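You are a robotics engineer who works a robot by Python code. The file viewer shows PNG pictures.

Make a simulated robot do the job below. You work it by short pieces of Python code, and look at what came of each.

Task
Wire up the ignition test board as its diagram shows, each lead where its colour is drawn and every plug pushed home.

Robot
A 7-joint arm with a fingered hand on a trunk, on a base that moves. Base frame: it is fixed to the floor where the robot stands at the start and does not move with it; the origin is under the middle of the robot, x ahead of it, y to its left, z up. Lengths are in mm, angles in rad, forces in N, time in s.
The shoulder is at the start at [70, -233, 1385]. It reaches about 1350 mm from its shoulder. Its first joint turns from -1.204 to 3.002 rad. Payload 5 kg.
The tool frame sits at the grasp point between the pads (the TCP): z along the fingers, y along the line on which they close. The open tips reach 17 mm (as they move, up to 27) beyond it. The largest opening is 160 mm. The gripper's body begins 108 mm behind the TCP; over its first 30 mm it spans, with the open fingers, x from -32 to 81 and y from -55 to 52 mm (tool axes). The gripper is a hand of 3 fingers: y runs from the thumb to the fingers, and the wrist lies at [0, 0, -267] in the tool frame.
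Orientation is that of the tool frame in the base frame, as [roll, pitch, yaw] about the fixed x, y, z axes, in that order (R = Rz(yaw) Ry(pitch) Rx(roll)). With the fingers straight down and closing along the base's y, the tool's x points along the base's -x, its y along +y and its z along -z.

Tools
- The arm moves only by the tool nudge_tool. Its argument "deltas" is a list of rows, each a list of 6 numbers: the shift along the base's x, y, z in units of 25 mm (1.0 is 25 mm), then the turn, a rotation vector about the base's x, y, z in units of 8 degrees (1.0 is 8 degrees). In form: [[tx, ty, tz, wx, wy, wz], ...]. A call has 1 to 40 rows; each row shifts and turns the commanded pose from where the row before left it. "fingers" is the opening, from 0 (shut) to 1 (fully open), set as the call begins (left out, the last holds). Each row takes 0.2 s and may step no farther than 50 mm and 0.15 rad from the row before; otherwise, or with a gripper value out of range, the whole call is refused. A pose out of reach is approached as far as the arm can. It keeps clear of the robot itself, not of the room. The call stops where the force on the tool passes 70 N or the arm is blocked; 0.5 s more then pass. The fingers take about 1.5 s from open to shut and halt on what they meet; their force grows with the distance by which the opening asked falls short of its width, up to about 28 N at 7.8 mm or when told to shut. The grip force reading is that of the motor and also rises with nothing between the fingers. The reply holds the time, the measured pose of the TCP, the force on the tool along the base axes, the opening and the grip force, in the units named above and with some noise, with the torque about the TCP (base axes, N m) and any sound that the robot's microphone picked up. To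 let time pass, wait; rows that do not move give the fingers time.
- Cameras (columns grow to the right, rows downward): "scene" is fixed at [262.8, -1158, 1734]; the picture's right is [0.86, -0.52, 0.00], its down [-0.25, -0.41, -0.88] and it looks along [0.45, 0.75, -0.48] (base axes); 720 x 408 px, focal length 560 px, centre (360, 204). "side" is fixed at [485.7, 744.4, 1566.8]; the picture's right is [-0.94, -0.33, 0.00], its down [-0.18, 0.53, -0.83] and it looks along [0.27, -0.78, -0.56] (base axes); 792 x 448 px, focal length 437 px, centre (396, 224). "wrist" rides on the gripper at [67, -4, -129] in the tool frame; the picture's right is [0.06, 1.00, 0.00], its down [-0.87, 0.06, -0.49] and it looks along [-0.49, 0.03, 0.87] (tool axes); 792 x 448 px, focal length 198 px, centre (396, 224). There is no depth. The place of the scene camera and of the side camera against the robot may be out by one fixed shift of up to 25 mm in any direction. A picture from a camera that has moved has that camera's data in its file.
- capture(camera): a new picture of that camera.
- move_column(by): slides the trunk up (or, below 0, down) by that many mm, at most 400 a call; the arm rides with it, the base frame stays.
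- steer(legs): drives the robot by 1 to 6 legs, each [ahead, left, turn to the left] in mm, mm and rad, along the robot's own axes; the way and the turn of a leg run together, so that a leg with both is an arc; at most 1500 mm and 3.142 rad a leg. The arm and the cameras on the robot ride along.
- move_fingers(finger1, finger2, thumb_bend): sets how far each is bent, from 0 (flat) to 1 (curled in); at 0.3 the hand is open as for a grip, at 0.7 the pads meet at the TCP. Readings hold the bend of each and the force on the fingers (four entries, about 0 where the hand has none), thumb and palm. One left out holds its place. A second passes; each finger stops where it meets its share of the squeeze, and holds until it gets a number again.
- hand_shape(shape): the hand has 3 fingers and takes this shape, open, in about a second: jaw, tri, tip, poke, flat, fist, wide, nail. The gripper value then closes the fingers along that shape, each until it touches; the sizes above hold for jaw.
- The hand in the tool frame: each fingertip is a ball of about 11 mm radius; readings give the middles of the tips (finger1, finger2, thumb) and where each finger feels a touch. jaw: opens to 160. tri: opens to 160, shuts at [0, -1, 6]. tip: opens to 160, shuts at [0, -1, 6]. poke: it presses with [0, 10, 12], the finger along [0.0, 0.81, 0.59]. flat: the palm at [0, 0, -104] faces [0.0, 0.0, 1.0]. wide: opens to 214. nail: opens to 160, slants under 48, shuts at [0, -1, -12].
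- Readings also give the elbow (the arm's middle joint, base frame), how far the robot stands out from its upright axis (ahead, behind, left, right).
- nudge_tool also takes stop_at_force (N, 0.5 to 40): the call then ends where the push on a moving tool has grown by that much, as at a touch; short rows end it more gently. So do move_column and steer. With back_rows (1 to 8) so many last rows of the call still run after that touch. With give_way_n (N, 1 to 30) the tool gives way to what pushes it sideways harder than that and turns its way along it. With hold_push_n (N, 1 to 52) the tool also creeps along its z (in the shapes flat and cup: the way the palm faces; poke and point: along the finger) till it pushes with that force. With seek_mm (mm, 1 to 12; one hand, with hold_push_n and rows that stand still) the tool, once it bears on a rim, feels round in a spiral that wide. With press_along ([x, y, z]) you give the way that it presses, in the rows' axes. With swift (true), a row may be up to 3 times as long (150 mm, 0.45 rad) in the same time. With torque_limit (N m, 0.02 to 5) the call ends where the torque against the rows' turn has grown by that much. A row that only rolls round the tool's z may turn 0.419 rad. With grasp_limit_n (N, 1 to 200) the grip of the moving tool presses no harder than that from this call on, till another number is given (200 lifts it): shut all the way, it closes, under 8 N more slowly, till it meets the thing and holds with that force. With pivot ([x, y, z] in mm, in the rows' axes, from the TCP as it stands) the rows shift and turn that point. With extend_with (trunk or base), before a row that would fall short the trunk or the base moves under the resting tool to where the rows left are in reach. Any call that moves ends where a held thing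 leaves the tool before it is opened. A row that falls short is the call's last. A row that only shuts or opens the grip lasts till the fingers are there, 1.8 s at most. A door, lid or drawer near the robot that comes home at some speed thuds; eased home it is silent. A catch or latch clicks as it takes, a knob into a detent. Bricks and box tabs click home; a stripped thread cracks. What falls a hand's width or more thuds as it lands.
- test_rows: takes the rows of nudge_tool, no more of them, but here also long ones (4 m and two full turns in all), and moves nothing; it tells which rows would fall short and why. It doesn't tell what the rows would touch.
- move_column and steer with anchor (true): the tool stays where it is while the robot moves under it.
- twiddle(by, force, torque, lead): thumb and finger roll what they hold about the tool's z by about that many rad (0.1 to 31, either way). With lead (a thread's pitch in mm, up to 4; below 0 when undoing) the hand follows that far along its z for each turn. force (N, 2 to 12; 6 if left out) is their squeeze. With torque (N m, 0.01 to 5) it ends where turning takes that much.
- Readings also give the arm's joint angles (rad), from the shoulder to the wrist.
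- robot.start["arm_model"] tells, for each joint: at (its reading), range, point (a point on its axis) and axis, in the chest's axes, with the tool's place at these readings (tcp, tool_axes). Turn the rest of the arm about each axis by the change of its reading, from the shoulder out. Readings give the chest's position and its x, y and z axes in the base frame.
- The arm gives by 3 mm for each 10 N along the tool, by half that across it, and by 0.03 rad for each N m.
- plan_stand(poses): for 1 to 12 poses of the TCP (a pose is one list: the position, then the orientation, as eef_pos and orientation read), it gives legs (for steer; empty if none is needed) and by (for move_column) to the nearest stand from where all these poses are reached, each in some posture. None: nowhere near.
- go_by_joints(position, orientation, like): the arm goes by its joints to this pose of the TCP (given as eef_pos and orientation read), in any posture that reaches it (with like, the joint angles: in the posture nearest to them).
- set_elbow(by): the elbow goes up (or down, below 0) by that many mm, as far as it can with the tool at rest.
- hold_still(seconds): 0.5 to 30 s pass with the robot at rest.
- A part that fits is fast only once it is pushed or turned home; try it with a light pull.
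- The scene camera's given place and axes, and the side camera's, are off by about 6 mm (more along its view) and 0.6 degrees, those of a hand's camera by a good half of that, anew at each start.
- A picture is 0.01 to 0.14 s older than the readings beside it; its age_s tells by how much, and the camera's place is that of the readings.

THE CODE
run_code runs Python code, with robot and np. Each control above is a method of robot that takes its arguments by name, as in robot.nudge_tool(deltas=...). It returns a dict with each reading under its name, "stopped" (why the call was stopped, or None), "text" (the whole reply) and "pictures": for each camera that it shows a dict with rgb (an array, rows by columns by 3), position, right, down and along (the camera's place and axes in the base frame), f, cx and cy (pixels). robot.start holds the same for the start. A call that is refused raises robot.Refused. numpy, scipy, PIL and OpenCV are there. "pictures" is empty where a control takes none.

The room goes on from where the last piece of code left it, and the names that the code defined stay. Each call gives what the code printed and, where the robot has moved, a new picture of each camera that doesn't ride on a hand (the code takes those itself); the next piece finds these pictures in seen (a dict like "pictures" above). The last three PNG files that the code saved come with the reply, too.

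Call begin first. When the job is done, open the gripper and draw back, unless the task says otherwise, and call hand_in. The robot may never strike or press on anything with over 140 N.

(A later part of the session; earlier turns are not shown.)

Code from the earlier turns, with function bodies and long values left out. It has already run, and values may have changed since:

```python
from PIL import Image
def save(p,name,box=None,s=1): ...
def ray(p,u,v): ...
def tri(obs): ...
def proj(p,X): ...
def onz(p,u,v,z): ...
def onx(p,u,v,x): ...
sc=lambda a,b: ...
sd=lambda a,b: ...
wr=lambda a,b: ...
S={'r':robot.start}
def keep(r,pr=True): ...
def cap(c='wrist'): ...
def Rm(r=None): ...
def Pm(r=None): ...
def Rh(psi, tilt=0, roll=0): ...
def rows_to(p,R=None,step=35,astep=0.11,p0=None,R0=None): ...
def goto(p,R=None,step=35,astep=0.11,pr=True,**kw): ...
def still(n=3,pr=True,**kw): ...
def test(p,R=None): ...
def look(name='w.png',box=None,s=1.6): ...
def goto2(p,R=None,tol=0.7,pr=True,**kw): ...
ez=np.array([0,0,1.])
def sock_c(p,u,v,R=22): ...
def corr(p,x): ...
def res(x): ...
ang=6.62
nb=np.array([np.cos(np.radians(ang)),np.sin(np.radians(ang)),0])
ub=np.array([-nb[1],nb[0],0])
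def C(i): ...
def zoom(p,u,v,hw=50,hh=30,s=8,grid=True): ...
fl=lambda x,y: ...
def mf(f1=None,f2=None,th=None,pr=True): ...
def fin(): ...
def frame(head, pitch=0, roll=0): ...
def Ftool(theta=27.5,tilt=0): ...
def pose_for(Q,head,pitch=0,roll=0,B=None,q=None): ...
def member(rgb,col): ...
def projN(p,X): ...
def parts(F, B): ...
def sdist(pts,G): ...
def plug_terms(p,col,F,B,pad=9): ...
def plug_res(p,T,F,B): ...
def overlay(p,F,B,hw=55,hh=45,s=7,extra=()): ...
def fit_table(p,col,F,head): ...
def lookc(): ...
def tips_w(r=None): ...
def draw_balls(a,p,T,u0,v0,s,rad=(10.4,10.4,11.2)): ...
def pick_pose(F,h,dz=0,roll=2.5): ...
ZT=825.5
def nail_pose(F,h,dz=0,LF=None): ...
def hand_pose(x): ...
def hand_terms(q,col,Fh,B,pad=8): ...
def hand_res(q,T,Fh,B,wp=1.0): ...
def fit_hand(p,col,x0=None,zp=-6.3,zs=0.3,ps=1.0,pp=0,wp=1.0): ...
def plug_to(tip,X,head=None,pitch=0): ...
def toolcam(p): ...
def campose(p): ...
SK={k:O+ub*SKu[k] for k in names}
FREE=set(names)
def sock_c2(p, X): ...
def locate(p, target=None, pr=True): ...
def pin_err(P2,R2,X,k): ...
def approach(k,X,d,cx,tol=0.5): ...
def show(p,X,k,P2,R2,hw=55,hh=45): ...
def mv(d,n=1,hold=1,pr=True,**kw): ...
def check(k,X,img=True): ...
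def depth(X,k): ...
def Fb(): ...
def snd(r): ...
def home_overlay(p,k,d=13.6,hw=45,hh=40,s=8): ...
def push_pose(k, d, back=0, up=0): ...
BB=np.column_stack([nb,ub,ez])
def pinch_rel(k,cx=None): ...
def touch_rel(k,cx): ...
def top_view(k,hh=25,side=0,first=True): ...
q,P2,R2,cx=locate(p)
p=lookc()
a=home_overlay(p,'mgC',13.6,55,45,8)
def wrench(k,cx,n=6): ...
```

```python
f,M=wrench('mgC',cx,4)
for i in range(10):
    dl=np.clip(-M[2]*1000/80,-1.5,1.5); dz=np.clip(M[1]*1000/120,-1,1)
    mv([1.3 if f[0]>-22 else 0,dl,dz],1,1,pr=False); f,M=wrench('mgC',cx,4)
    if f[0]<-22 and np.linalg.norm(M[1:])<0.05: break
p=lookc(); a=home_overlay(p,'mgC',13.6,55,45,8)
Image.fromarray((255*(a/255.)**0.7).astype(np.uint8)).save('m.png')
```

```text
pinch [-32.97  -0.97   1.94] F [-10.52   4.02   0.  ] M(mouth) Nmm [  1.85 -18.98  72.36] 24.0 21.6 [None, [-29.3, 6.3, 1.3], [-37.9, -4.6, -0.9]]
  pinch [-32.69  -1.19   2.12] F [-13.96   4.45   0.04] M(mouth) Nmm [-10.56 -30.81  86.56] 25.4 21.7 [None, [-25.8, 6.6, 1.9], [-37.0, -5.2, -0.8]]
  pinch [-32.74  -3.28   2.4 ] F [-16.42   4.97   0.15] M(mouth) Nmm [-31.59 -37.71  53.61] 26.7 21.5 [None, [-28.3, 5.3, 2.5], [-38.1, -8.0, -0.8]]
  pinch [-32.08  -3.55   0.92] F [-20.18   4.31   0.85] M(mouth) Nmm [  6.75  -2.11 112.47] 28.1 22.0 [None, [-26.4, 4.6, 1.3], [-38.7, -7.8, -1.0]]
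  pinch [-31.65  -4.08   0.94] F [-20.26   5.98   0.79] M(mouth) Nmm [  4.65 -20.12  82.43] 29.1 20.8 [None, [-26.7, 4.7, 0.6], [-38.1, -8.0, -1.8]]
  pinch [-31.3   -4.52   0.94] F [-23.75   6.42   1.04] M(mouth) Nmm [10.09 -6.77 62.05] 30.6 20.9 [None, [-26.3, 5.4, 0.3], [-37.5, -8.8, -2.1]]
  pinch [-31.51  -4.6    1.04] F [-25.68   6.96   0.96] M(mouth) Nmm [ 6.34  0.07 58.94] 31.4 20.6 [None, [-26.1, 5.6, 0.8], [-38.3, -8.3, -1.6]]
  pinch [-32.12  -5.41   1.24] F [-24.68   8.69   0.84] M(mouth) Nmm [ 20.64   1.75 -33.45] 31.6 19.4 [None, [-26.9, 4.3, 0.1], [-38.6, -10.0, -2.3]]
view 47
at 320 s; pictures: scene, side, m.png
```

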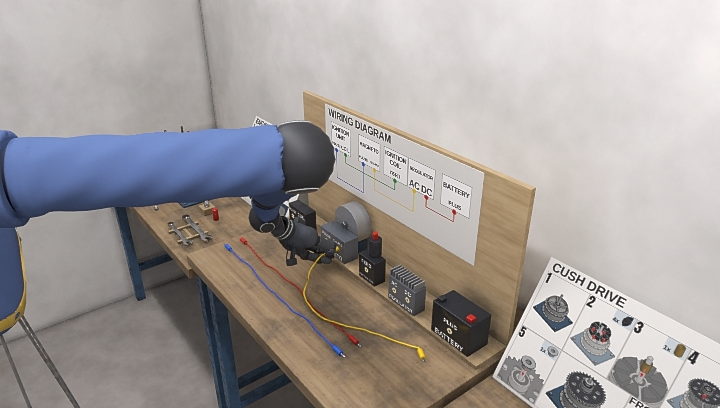

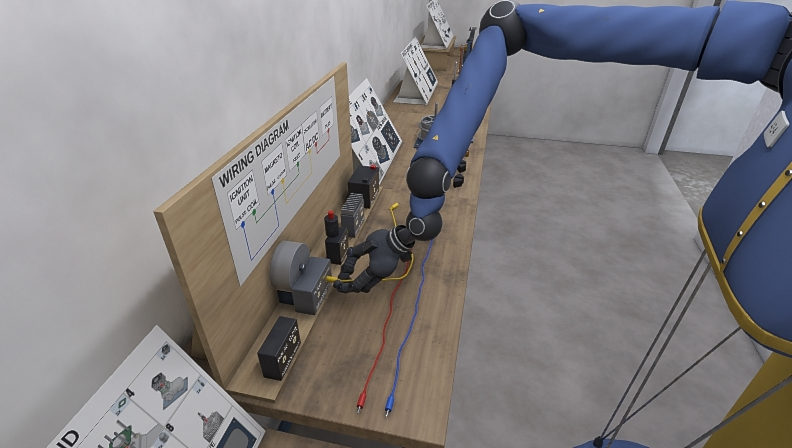

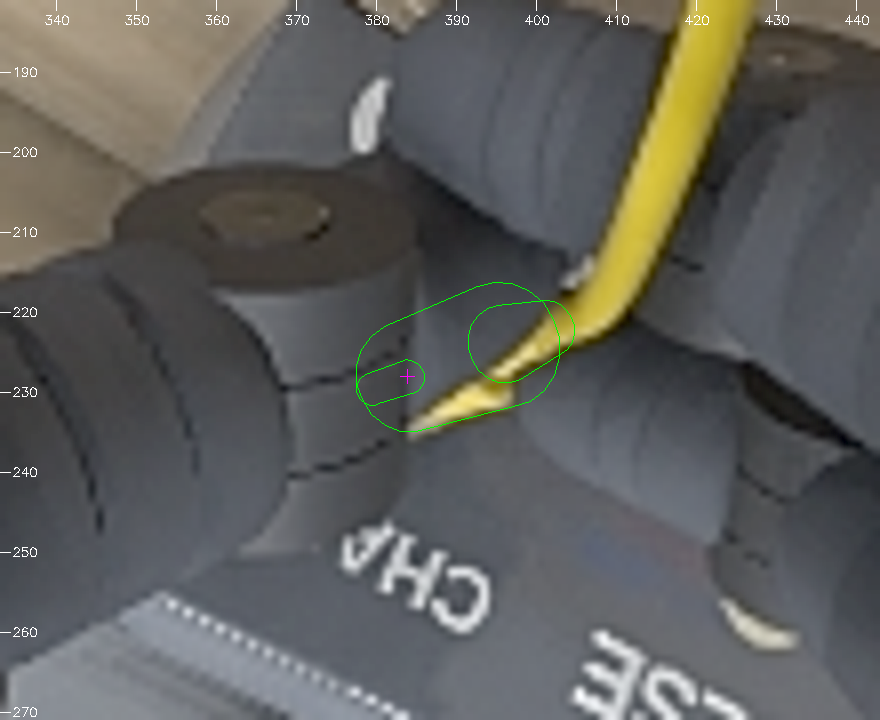

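```python
mv([-6,4,0],3,2); print(Fb())
r=still(5,fingers=0.33); print(Fb()); fin()
p=lookc(); a=home_overlay(p,'mgC',13.6,40,35,10)
mv([-8,0,30],3,0); mv([-25,0,40],3,0)
p=top_view('mgC',30)
u,v=proj(p,SK['mgC']); b=zoom(p,u,v+10,40,35,10)
Image.fromarray(np.hstack([a,b])).save('m.png'); save(p,'w.png',None,1.6)
```

```text
t 321.5 pos [872.2, 31.0, 868.4] ori [-2.672, 0.65, -2.308] F [-12.5, 2.1, 0.8] w 0.0 gf 28.4 stop None
[-11.63   3.15   1.62]
t 324.8 pos [872.1, 30.3, 867.6] ori [-2.678, 0.652, -2.3] F [-0.6, 0.6, -0.6] w 52.8 gf 0.0 stop None
[ 0.02  0.45 -0.19]
  bend [0.57, 0.57, 0.57] tips [[15.3, 37.2, 6.8], [-14.9, 36.8, 5.4], [-0.1, -39.0, 5.5]] ff [0.0, 0.0, 0.0, 0.0, 0.0, 0.0] gf 0.0 F [-0.03, 0.45, -0.19] {}
view 48
t 325.8 pos [870.4, 28.7, 899.4] ori [-2.67, 0.655, -2.322] F [0.1, -0.5, 0.8] w 52.8 gf 0.1 stop None
t 326.9 pos [843.6, 25.5, 938.3] ori [-2.67, 0.653, -2.32] F [0.8, -1.1, -0.1] w 52.8 gf 0.2 stop None
t 336.6 pos [842.5, 32.6, 900.3] ori [3.136, 0.001, 0.113] F [1.2, 0.2, -0.9] w 53.0 gf 0.0 stop None
view 49
at 337 s; pictures: scene, side, m.png, w.png
```

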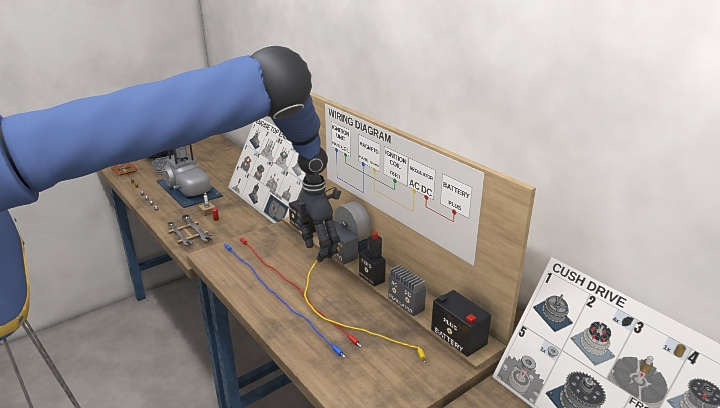

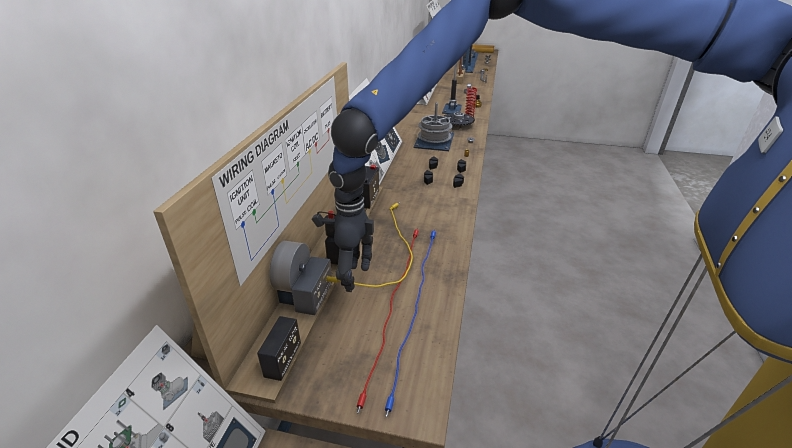

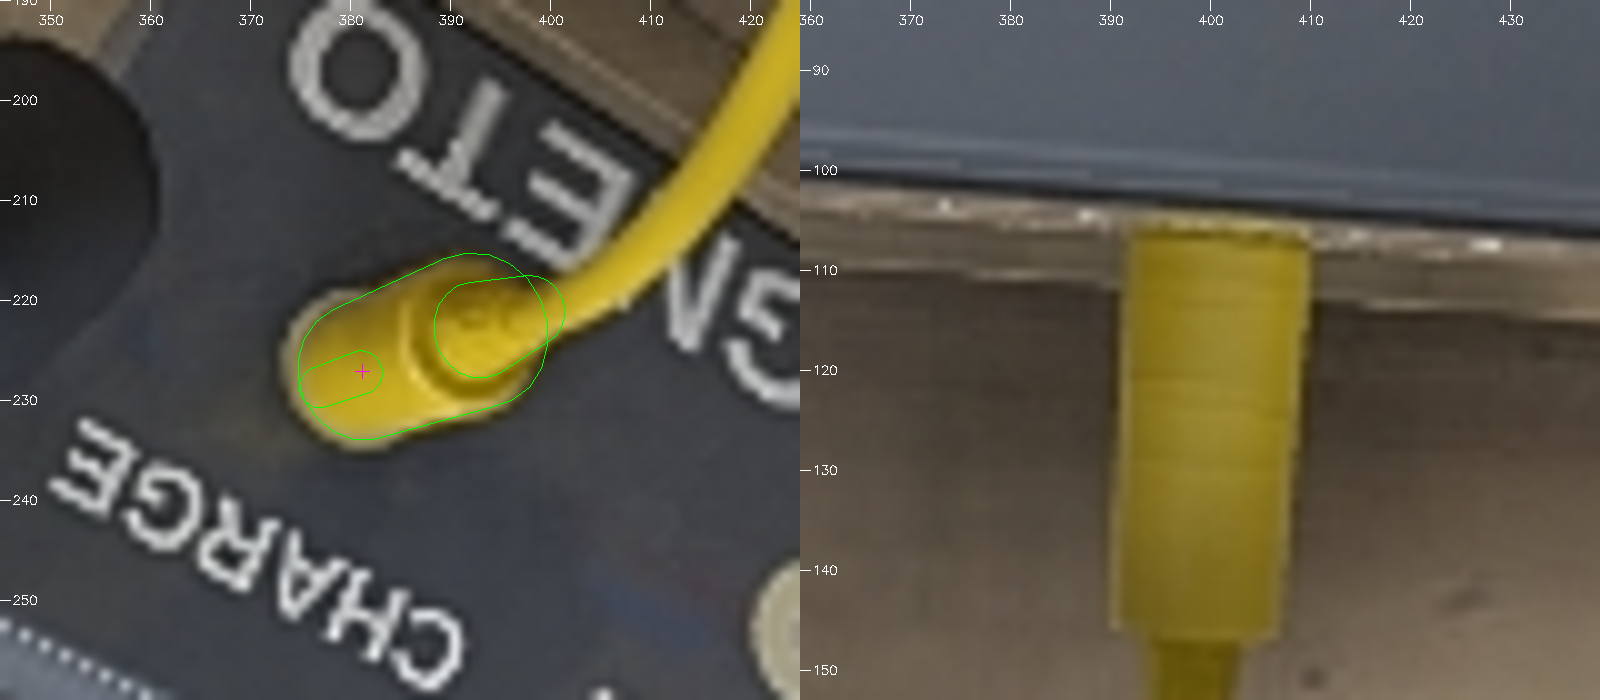

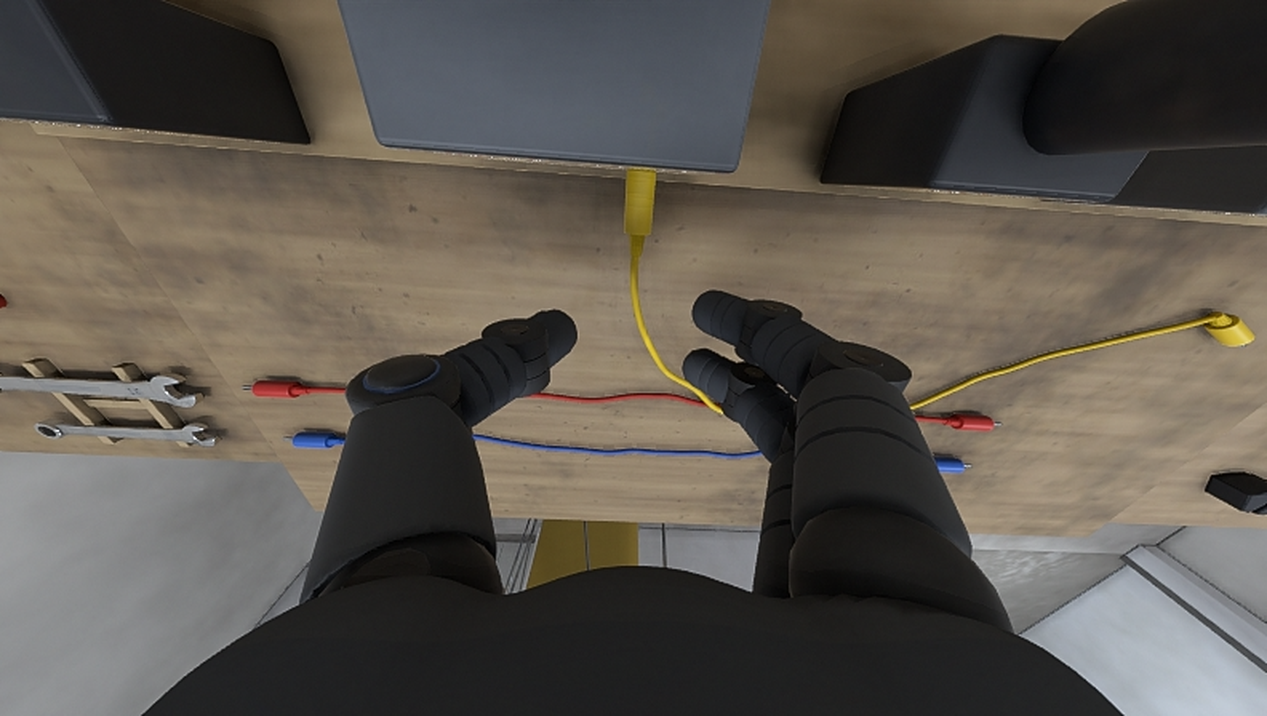

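```python
FREE.discard('mgC')
pm=SK['mgC']-nb*130+ez*100
goto(pm,Rh(ang+180),pr=False); goto(pm,Rh(ang+110),pr=False); goto(pm-ub*100,Rh(ang+30),pr=False)
keep(robot.hand_shape(shape='nail')); still(2,fingers=0.2)
goto([820,-330,940],Rh(-40)); still(2,False)
p=lookc(); save(p,'w.png',None,1.6); print(S['r']['text'])
test([850,-380,825],Rh(-110))
```

```text
t 344.8 pos [793.9, -71.7, 969.3] ori [3.138, -0.002, -2.505] F [-0.5, -0.5, 0.3] w 159.2 gf 0.1 stop None
t 347.6 pos [793.9, -71.6, 969.3] ori [3.138, -0.002, -2.505] F [-0.1, -0.4, 1.2] w 32.9 gf 0.0 stop None
t 350.7 pos [820.8, -329.5, 939.1] ori [3.14, -0.007, 2.439] F [0.1, 0.6, -0.7] w 32.3 gf 0.0 stop None
view 50
time_s: 351.1
eef_pos: [820.3, -329.3, 939.5]
orientation: [3.141, -0.006, 2.441]
ft_force: [-0.4, 0.1, 0.1]
mean force: [0.07, 0.25, 0.03]
wrist_torque: [0.0, -0.01, -0.03]
width: 32.3
grasp_force: 0.0
shape: nail
bend: [0.67, 0.67, 0.53]
finger forces: [0.0, 0.0, 0.1, 0.1, 0.1, 0.0]
fingertips: [[15.0, 26.9, -12.2], [-15.4, 25.4, -12.0], [-0.1, -28.0, -13.0]]
joint angles: [1.698, 0.745, -1.976, 1.595, -1.251, 0.084, 1.546]
elbow: [504.7, -588.5, 1434.4]
joints allow a turn about the tool's z of: [1.396, -4.712]
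trunk travel left (down, up): [-785.0, 155.0]
robot x, y, heading: [-3.4, 1.5, 0.005]
stands out: [898.0, 280.0, 280.0, 693.0]
chest position: [7.2, -6.3, 1394.7]
chest axes: [[1.0, -0.0001, -0.0049], [0.0001, 1.0, 0.0045], [0.0049, -0.0045, 1.0]]
every row is in reach
fingertips at the last pose, as now bent (base frame): [[880.0, -376.0, 837.0], [869.0, -404.0, 837.0], [823.0, -371.0, 838.0]]
at 351 s; pictures: scene, side, w.png
```

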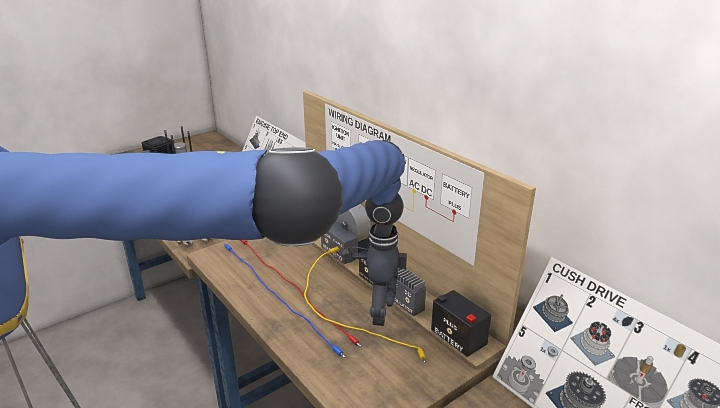

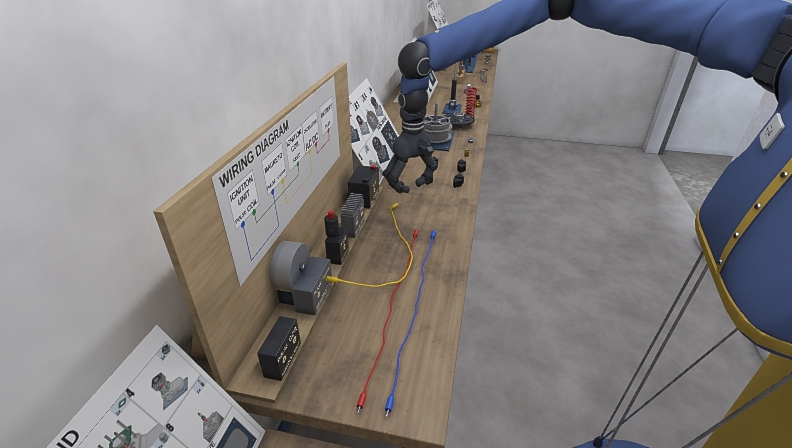

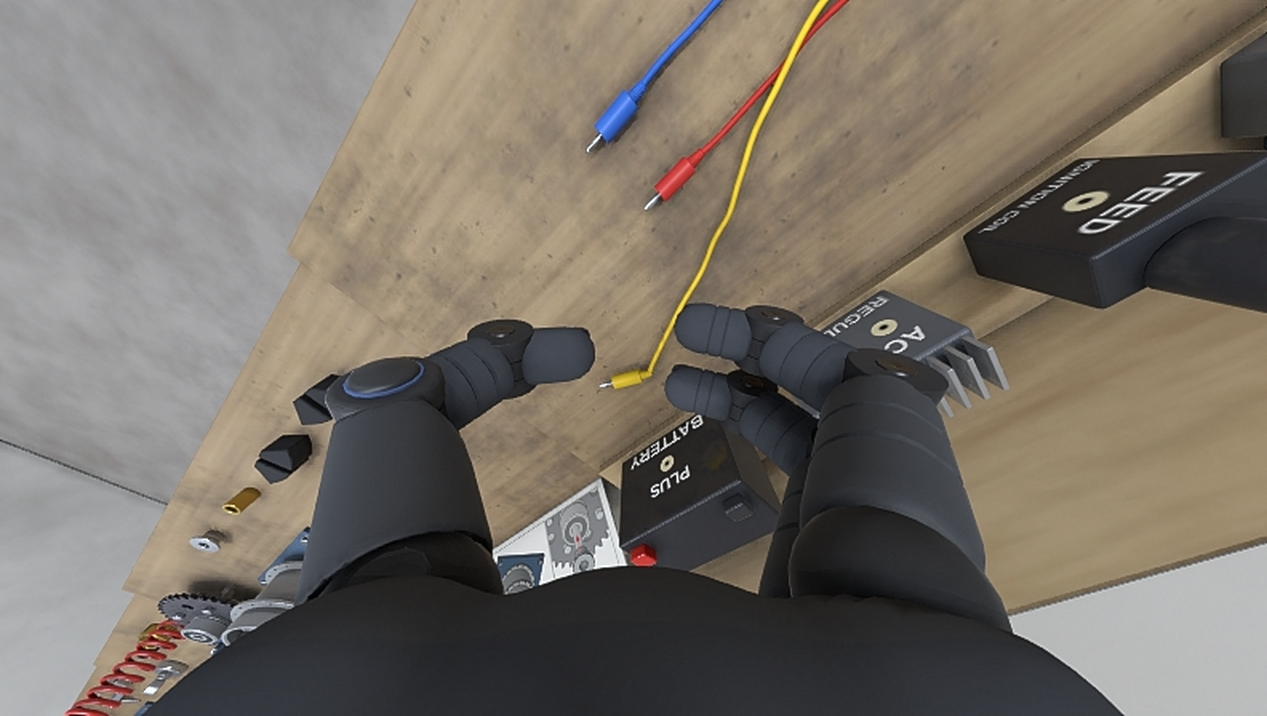

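```python
def init_plug(p,front,rear):
    a=onz(p,front[0]/1.6,front[1]/1.6,ZT);b=onz(p,rear[0]/1.6,rear[1]/1.6,ZT);d=a-b
    h=np.degrees(np.arctan2(d[1],d[0])); return (a+b)/2+13*d/np.linalg.norm(d),h
F,h=init_plug(p,(613,382),(640,376)); print(F,h)
F,h=fit_table(p,'y',F,h)
Image.fromarray(overlay(p,F,frame(h),40,30,10)).save('m.png')
p_,R_=nail_pose(F,h,40); print(p_); test(p_,R_)
print('dist to face',(F-SK['plus'])@BB)
```

```text
[ 886.03 -401.95  825.5 ] -111.49522274329185
fit y [ 887.74 -401.21 -108.16] cost 2.0
[ 895.86 -379.66  859.5 ]
every row is in reach
fingertips at the last pose, as now bent (base frame): [[926.0, -375.0, 871.0], [916.0, -403.0, 871.0], [869.0, -372.0, 872.0]]
dist to face [-75.58   4.52 -43.55]
at 351 s; pictures: scene, side, m.png
```

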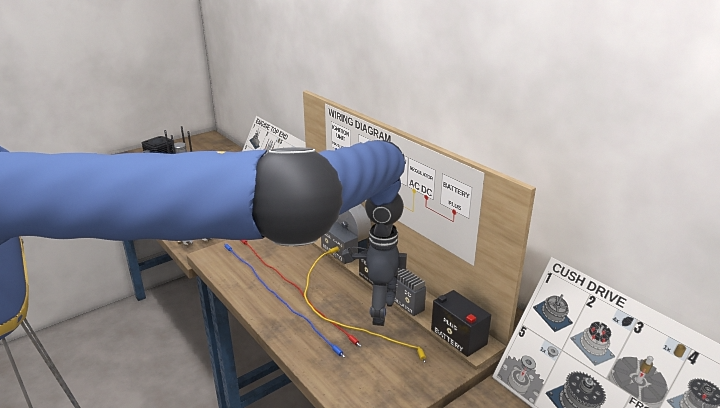

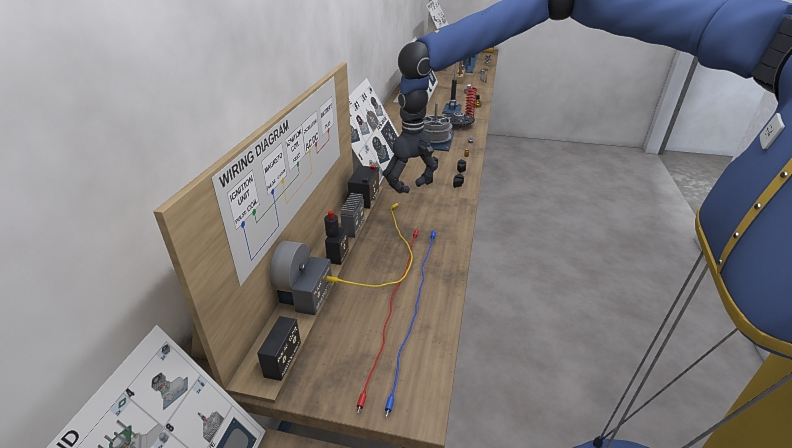

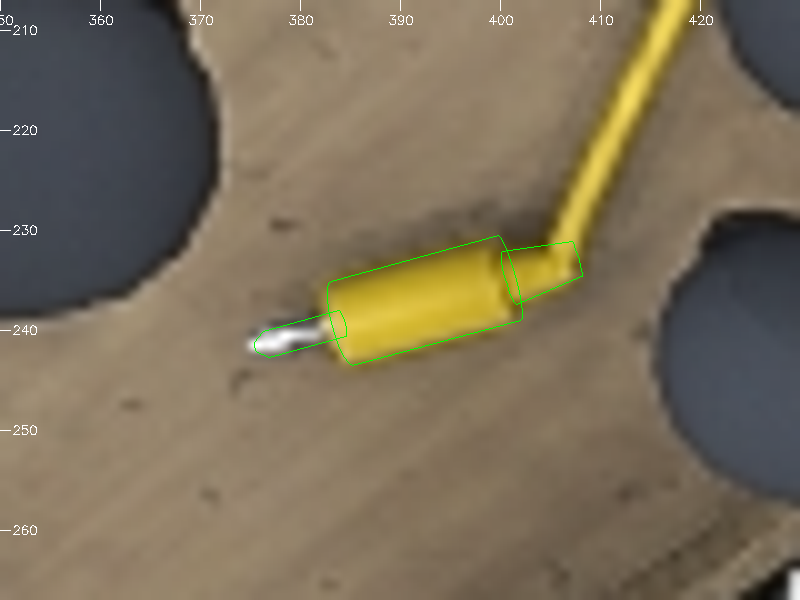

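```python
goto([800,-360,930],Rh(-70),pr=False)
keep(robot.hand_shape(shape='jaw'))
Rk=Rh(-100,0,-5); qk=np.array([0,90,6.5]); mid=np.array([916.7,-389.7,819+12.5])
goto2(mid+ez*25-Rk@qk,Rk); still(2,False); print(tips_w())
p=lookc(); F,h=fit_table(p,'y',F,h); save(p,'w.png',None,1.6)
Image.fromarray(overlay(p,F,frame(h),60,45,7,extra=[t-ez*25 for t in tips_w()])).save('m.png')
```

```text
t 354.1 pos [801.5, -359.9, 930.0] ori [-3.136, -0.001, 1.923] F [-0.1, 0.1, 0.2] w 157.0 gf 0.1 stop None
t 357.6 pos [828.9, -374.8, 870.7] ori [-3.057, -0.005, 1.397] F [-0.2, -0.2, 1.0] w 159.7 gf 0.2 stop None
[[ 919.57 -374.79  856.19]
 [ 915.49 -405.74  855.22]
 [ 737.69 -359.69  872.62]]
view 51
fit y [ 888.74 -401.02 -109.12] cost 3.8
at 358 s; pictures: scene, side, w.png, m.png
```

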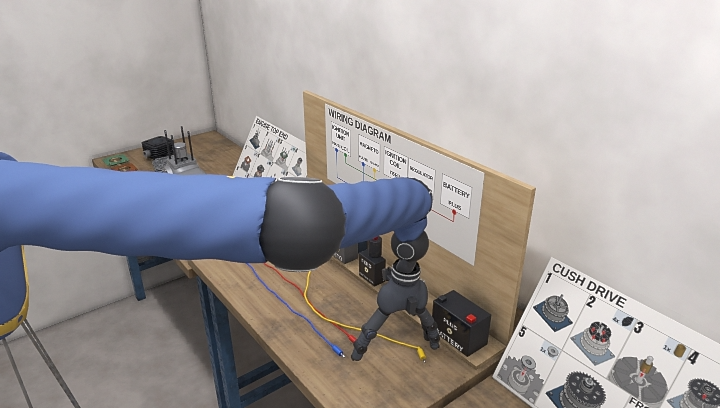

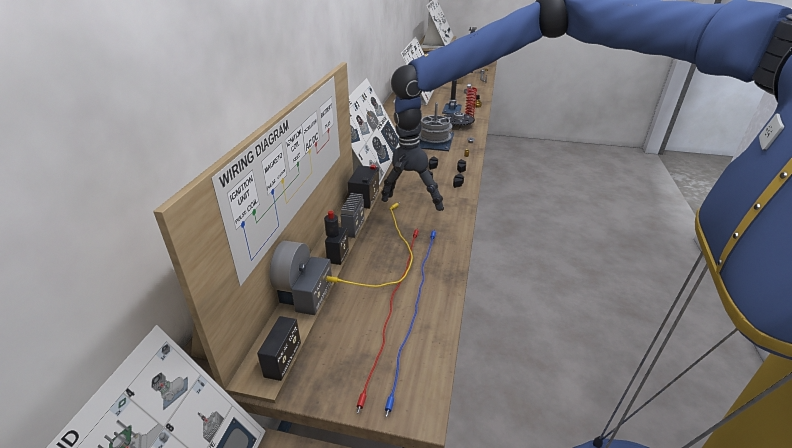

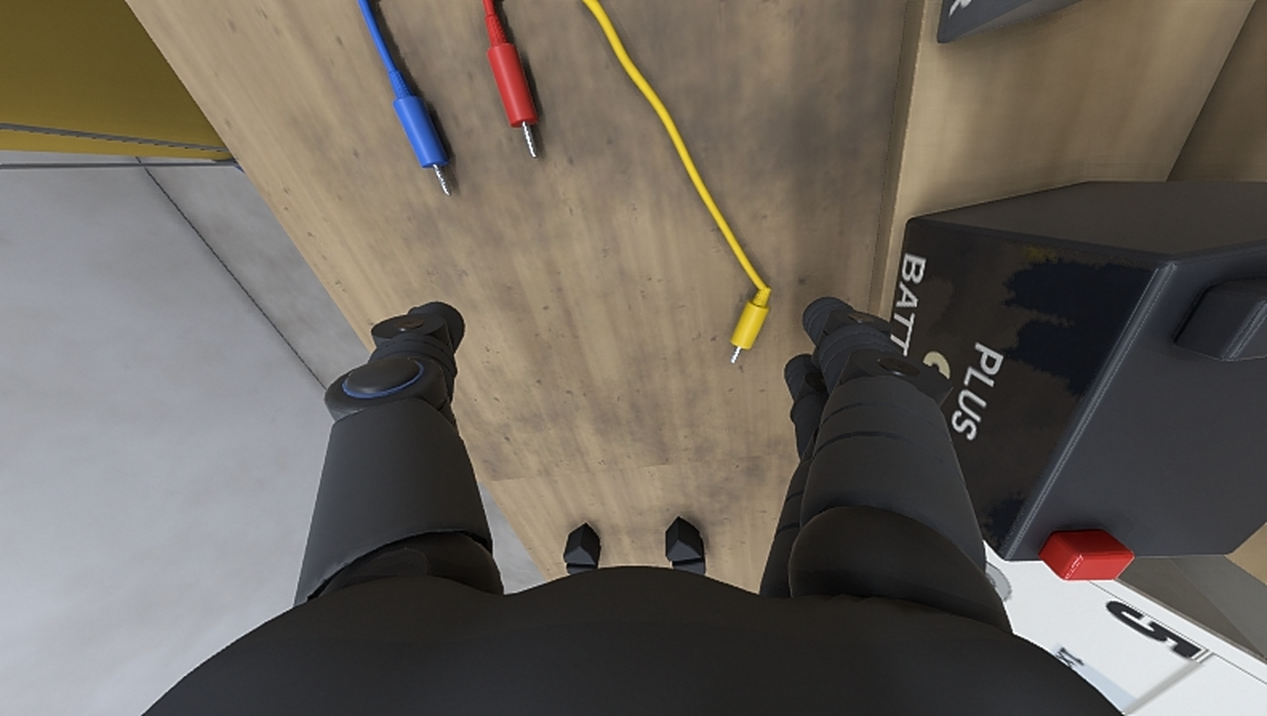

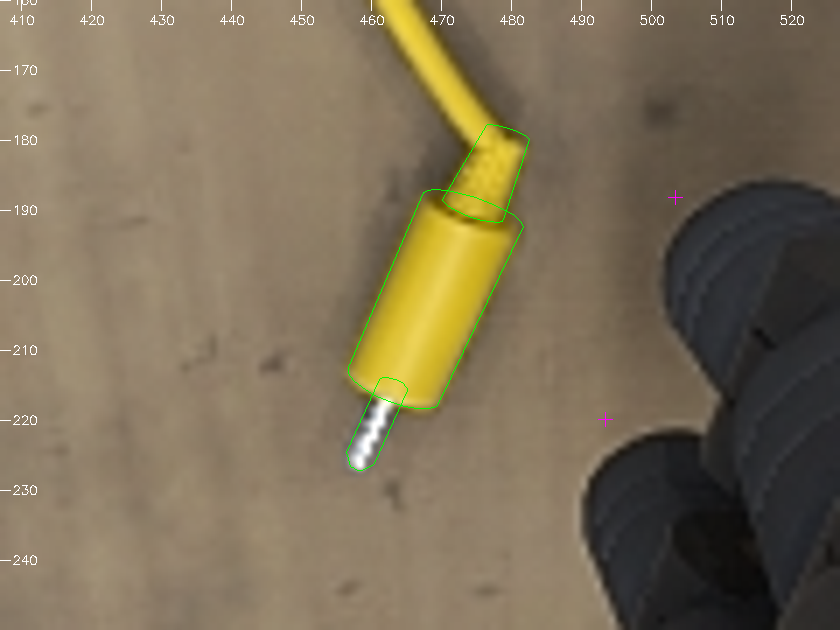

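```python
goto(Pm()+np.array([2,1,-18]),step=9)
r=keep(robot.nudge_tool(deltas=[[0,0,-0.05,0,0,0]]*10,stop_at_force=2)); fin()
mv([0,0,1.2],1,1)
r=mv([-52,0,0],10,0,stop_at_force=6); fin()
mv([6,0,0],1,0); mv([0,0,35],2,2)
p=lookc(); save(p,'w.png',None,1.6)
```

```text
t 359.2 pos [832.2, -374.0, 853.8] ori [-3.051, -0.006, 1.396] F [0.4, -0.1, -0.2] w 159.7 gf 0.1 stop None
t 361.7 pos [831.7, -375.5, 844.0] ori [-3.059, -0.006, 1.398] F [-0.5, 0.3, 0.8] w 159.7 gf 0.1 stop stopped in row 10: the force on the tool changed by as much as was asked; the commanded pose now lies on the row's line, as far along as the tool got
  bend [0.3, 0.3, 0.3] tips [[15.3, 91.5, 7.2], [-15.5, 91.3, 6.2], [-0.8, -92.4, 5.9]] ff [0.7, 0.8, 0.0, 0.0, 0.0, 0.0] gf 0.1 F [-0.5, 0.3, 0.8] {'touch': [[14.6, 91.5, 15.5], [-15.4, 92.2, 16.1], None]}
t 362.4 pos [831.8, -375.7, 843.6] ori [-3.053, -0.004, 1.395] F [-0.3, 0.9, 0.1] w 159.0 gf 0.1 stop None
t 364.9 pos [780.0, -379.8, 844.9] ori [-3.055, -0.004, 1.395] F [0.9, -0.3, 0.2] w 159.5 gf 0.1 stop None
  bend [0.3, 0.29, 0.3] tips [[14.7, 91.1, 5.9], [-14.9, 91.0, 6.5], [-0.8, -92.4, 5.9]] ff [0.1, 0.1, 0.0, 0.0, 0.0, 0.1] gf 0.1 F [0.9, -0.3, 0.2] {}
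t 365.6 pos [784.9, -380.6, 845.0] ori [-3.053, -0.004, 1.395] F [-0.8, 0.3, 0.1] w 159.5 gf 0.1 stop None
t 366.5 pos [785.1, -379.1, 878.7] ori [-3.053, -0.004, 1.395] F [-0.3, 0.5, -1.4] w 159.5 gf 0.1 stop None
view 52
at 366 s; pictures: scene, side, w.png
```

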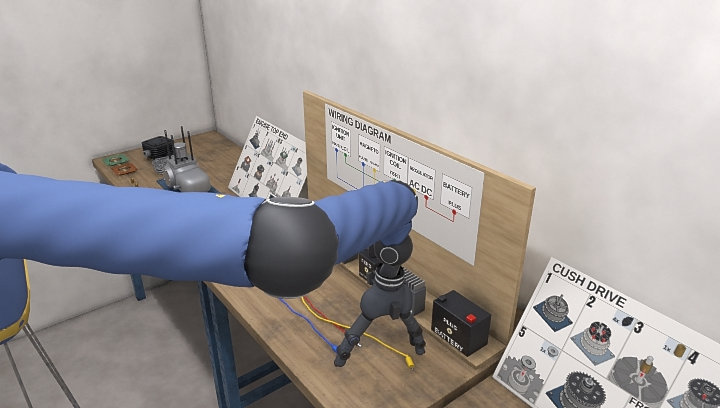

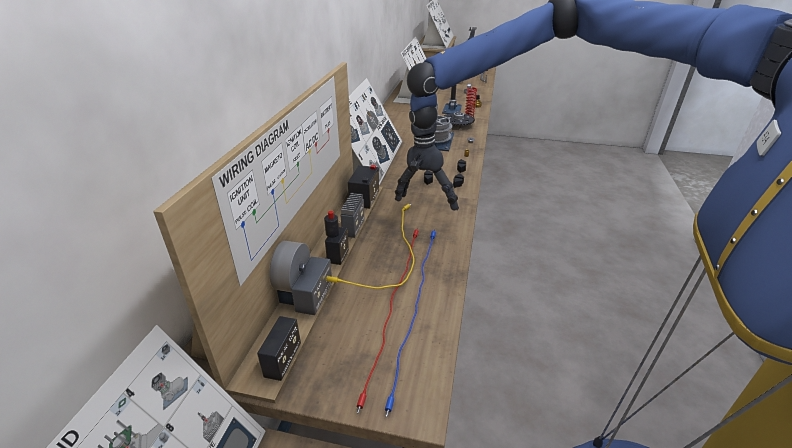

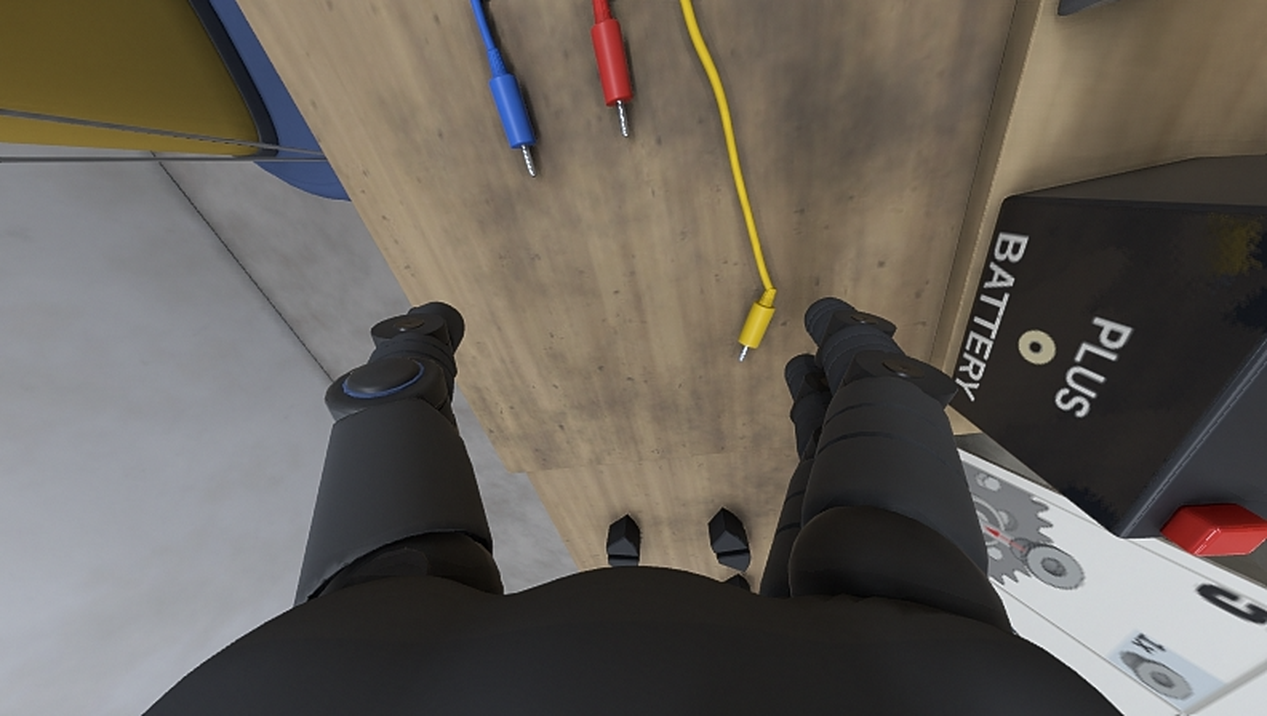

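```python
F,h=init_plug(p,(750,346),(764,306)); F,h=fit_table(p,'y',F,h); print((F-SK['plus'])@BB)
goto(Pm()+ez*25)
keep(robot.hand_shape(shape='nail')); still(4,fingers=0.17); fin()
def line_up(col,F,h):
    p_,R_=nail_pose(F,h,30); r=goto2(p_,R_); still(2,False)
    p=lookc(); F,h=fit_table(p,col,F,h)
    p_,R_=nail_pose(F,h,7); goto2(p_,R_,tol=0.6,step=12); still(2,False)
    p=lookc(); F,h=fit_table(p,col,F,h); e=nail_pose(F,h,7)[0]-campose(p)[0]; print('err tool',Rm().T@e)
    Image.fromarray(overlay(p,F,frame(h),extra=tips_w())).save('m.png'); fin()
    return F,h,e
F,h,e=line_up('y',F,h)
```

```text
fit y [ 851.83 -408.32 -107.68] cost 3.7
[-112.06    1.6   -43.55]
t 367.2 pos [784.2, -379.7, 903.9] ori [-3.053, -0.004, 1.395] F [-0.2, 0.3, -0.3] w 159.5 gf 0.1 stop None
t 368.1 pos [783.9, -379.4, 904.4] ori [-3.053, -0.004, 1.395] F [-0.7, -0.2, -0.2] w 159.5 gf 0.0 stop None
t 371.3 pos [783.9, -379.7, 905.0] ori [-3.053, -0.004, 1.395] F [0.2, 0.6, 0.1] w 27.7 gf 0.0 stop None
  bend [0.68, 0.68, 0.54] tips [[16.2, 23.4, -11.6], [-14.8, 24.2, -11.3], [-0.4, -26.6, -13.1]] ff [0.0, 0.0, 0.0, 0.0, 0.0, 0.0] gf 0.0 F [0.01, -0.11, 0.21] {}
t 374.3 pos [860.1, -386.9, 849.7] ori [3.136, 0.0, 1.259] F [-0.6, -0.4, -0.6] w 27.7 gf 0.1 stop None
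view 53
fit y [ 851.1  -407.79 -108.16] cost 4.7
t 377.1 pos [858.9, -385.4, 825.1] ori [-3.14, 0.0, 1.258] F [0.5, -0.2, 0.3] w 27.7 gf 0.0 stop None
view 54
fit y [ 851.35 -407.36 -107.94] cost 7.6
err tool [-0.74  0.43 -2.64]
  bend [0.68, 0.68, 0.54] tips [[16.2, 23.4, -11.6], [-14.8, 24.2, -11.3], [-0.4, -26.6, -13.1]] ff [0.0, 0.1, 0.0, 0.0, 0.1, 0.1] gf 0.1 F [-0.19, 0.31, -0.31] {}
at 378 s; pictures: scene, side, m.png
```

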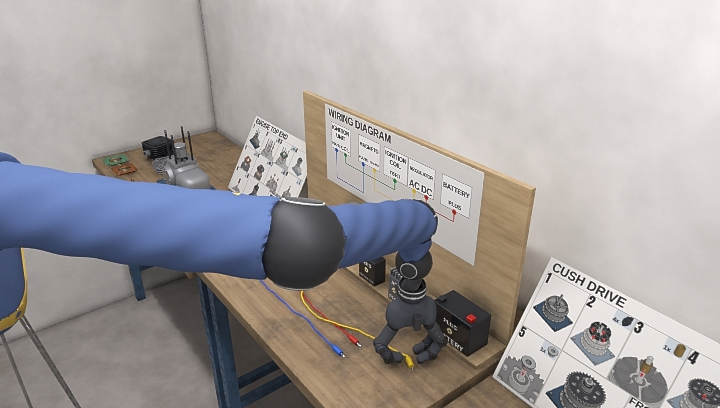

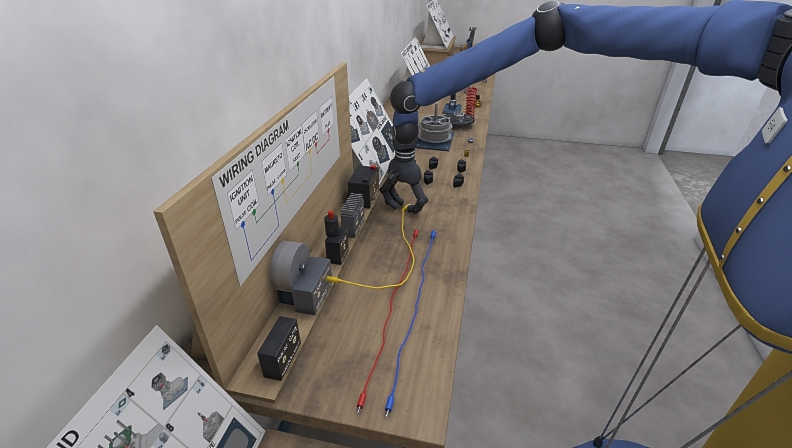

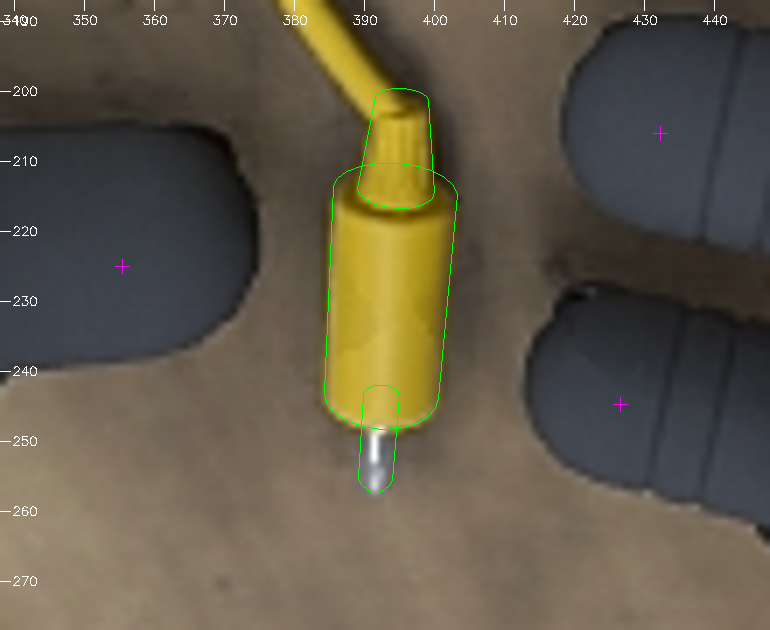

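```python
def grab(col,e):
    keep(robot.nudge_tool(deltas=[[e[0]/25,e[1]/25,0,0,0,0]]),False)
    r=keep(robot.nudge_tool(deltas=[[0,0,-0.04,0,0,0]]*14,stop_at_force=2)); fin()
    r=keep(robot.nudge_tool(deltas=[[0]*6]*4,hold_push_n=3)); fin()
    p=lookc(); ims=[zoom(p,394,232,55,45,7)]
    r=keep(robot.nudge_tool(deltas=[[0]*6]*6,hold_push_n=3,fingers=0,grasp_limit_n=6)); fin()
    r=keep(robot.nudge_tool(deltas=[[0,0,0.2,0,0,0]]*3+[[0]*6]*2)); fin()
    r=still(5,fingers=0,grasp_limit_n=12); fin()
    p=lookc(); X,q=fit_hand(p,col); ims.append(overlay(q,*hand_pose(X)))
    Image.fromarray(np.hstack(ims)).save('m.png'); return X
X=grab('y',e)
```

```text
t 380.6 pos [858.9, -386.7, 819.5] ori [-3.14, 0.0, 1.258] F [0.6, -0.1, 0.8] w 27.6 gf 0.1 stop stopped in row 9: the force on the tool changed by as much as was asked; the commanded pose now lies on the row's line, as far along as the tool got
  bend [0.68, 0.68, 0.54] tips [[15.0, 24.2, -11.3], [-15.1, 23.8, -11.4], [0.0, -25.5, -15.1]] ff [0.0, 0.3, 0.1, 0.0, 0.0, 0.0] gf 0.1 F [0.6, -0.1, 0.8] {}
t 381.7 pos [859.0, -386.9, 818.1] ori [-3.14, 0.0, 1.259] F [0.2, 1.3, 1.9] w 26.9 gf 0.2 stop None
  bend [0.69, 0.69, 0.54] tips [[15.0, 24.2, -11.3], [-15.1, 23.8, -11.4], [-0.1, -24.8, -12.5]] ff [0.4, 1.0, 0.0, 0.1, 0.6, 0.0] gf 0.2 F [-0.01, -0.06, 2.13] {'touch': [[15.9, 17.0, -1.0], [-15.8, 18.1, -1.8], [-0.3, -25.1, -1.0]]}
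view 55
t 383.4 pos [858.4, -387.7, 818.9] ori [-3.14, 0.0, 1.259] F [0.0, 0.2, 2.9] w 6.3 gf 5.9 stop None
  bend [0.74, 0.74, 0.59] tips [[14.8, 11.0, -12.5], [-15.0, 11.5, -11.9], [0.5, -17.2, -14.5]] ff [2.3, 2.9, 0.0, 0.0, 4.1, 0.0] gf 5.9 F [0.11, -0.12, 2.35] {'touch': [[12.9, 6.5, -7.6], [-13.6, 6.6, -8.3], [-1.3, -8.3, -9.4]]}
t 384.6 pos [858.7, -386.6, 833.0] ori [-3.14, -0.002, 1.258] F [-0.4, -0.6, -0.4] w 5.1 gf 4.5 stop None
  bend [0.74, 0.74, 0.59] tips [[14.8, 11.0, -12.5], [-15.0, 11.5, -11.9], [-0.1, -15.9, -12.7]] ff [1.5, 2.2, 0.0, 0.1, 3.9, 0.0] gf 4.5 F [0.25, 0.13, 0.03] {'touch': [[12.0, 3.3, -9.0], [-13.9, 3.4, -8.7], [-1.5, -6.2, -9.8]]}
t 385.7 pos [858.5, -386.6, 832.9] ori [-3.14, 0.0, 1.258] F [0.3, -0.6, 1.1] w 4.0 gf 8.1 stop None
  bend [0.74, 0.74, 0.59] tips [[14.8, 11.0, -12.5], [-15.3, 10.7, -11.9], [-0.1, -15.9, -12.7]] ff [2.6, 3.7, 0.0, 0.0, 6.7, 0.0] gf 8.1 F [0.01, -0.06, -0.2] {'touch': [[11.9, 3.2, -8.5], [-14.0, 3.1, -9.0], [-0.9, -7.4, -9.7]]}
view 56
in hand [-23.51  -3.91  -6.24  -7.44  -0.1 ] tip [-37.    -5.67  -6.22] cost 24.7
at 386 s; pictures: scene, side, m.png
```

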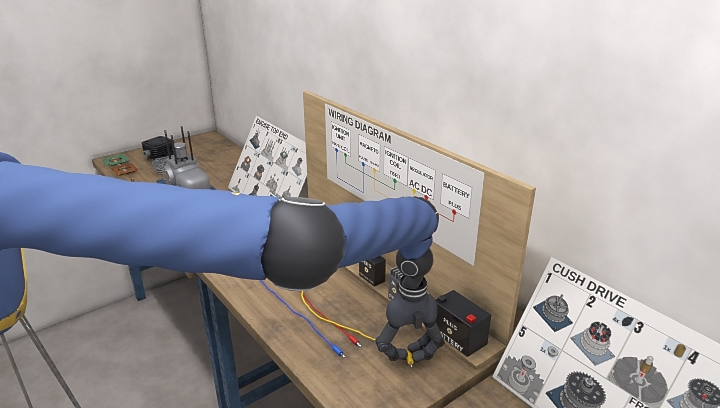

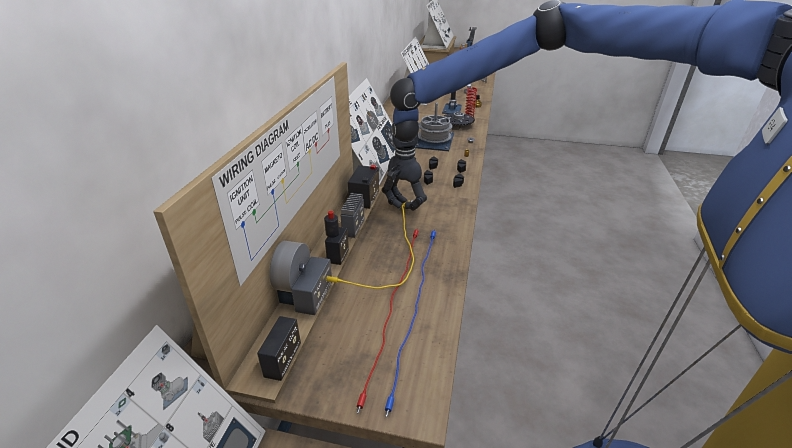

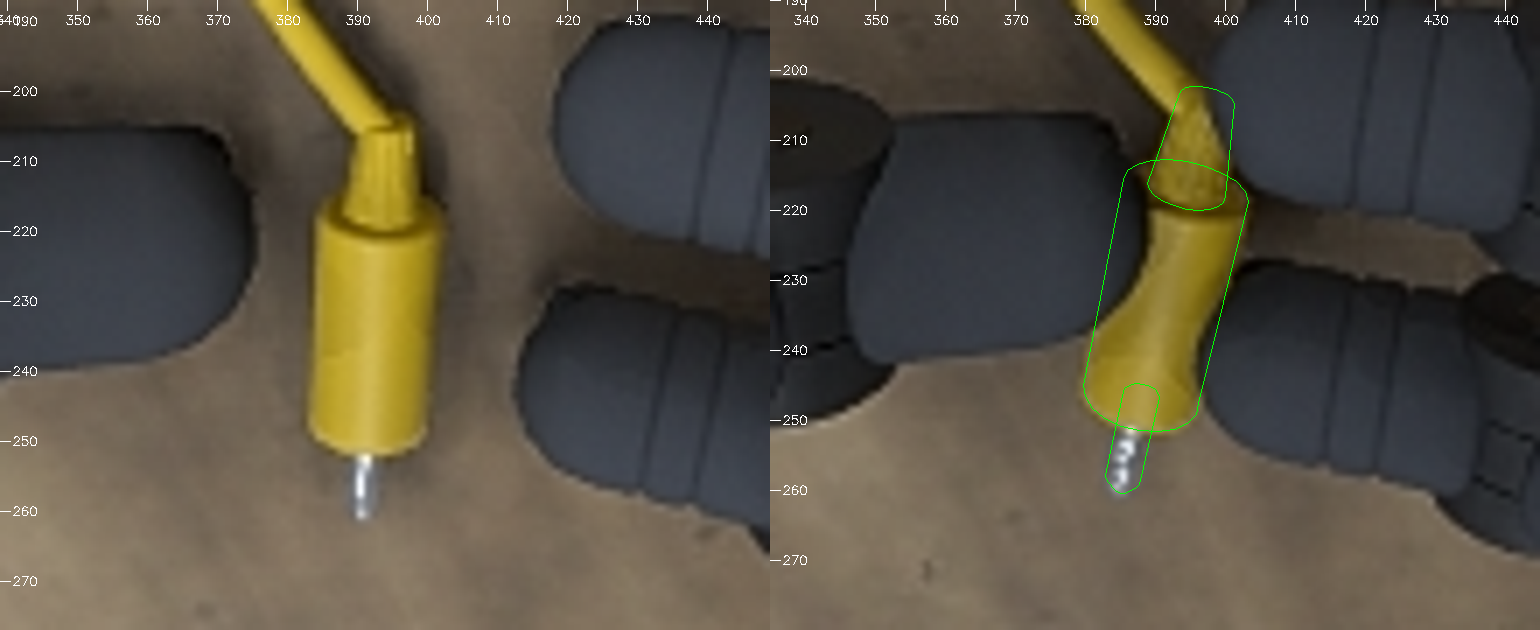

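```python
def carry(pts):
    for p_,R_ in pts:
        r=goto(p_,R_,step=15,astep=0.07)
        if r['stopped']: print(r['text']); return False
    return True
carry([([850,-365,872],Rh(-90)),([835,-290,878],Rh(-40)),([845,-200,878],Rh(10))])
p=lookc(); X2,q=fit_hand(p,'y',X); fin()
Image.fromarray(overlay(q,*hand_pose(X2))).save('m.png'); save(p,'w.png',None,1.6)
```

```text
t 387.1 pos [848.1, -364.3, 870.1] ori [-3.139, 0.002, 1.567] F [-0.9, -0.3, 1.4] w 4.0 gf 7.9 stop None
t 390.0 pos [836.4, -290.3, 879.4] ori [3.141, 0.0, 2.442] F [0.0, -0.4, -0.6] w 4.0 gf 8.8 stop None
t 392.9 pos [845.9, -203.2, 878.5] ori [3.138, -0.001, -2.97] F [-0.1, 0.6, 0.8] w 4.0 gf 8.8 stop None
view 57
in hand [-24.24  -3.6   -5.57  -6.03  -2.07] tip [-37.76  -5.03  -5.08] cost 27.9
  bend [0.74, 0.74, 0.59] tips [[14.8, 11.0, -12.5], [-15.3, 10.7, -11.9], [-0.1, -15.9, -12.7]] ff [2.6, 3.6, 0.0, 0.1, 6.7, 0.0] gf 8.8 F [-0.1, 0.6, 0.8] {'touch': [[12.6, 3.3, -7.8], [-14.7, 2.5, -9.1], [-0.2, -7.3, -10.0]]}
at 393 s; pictures: scene, side, m.png, w.png
```

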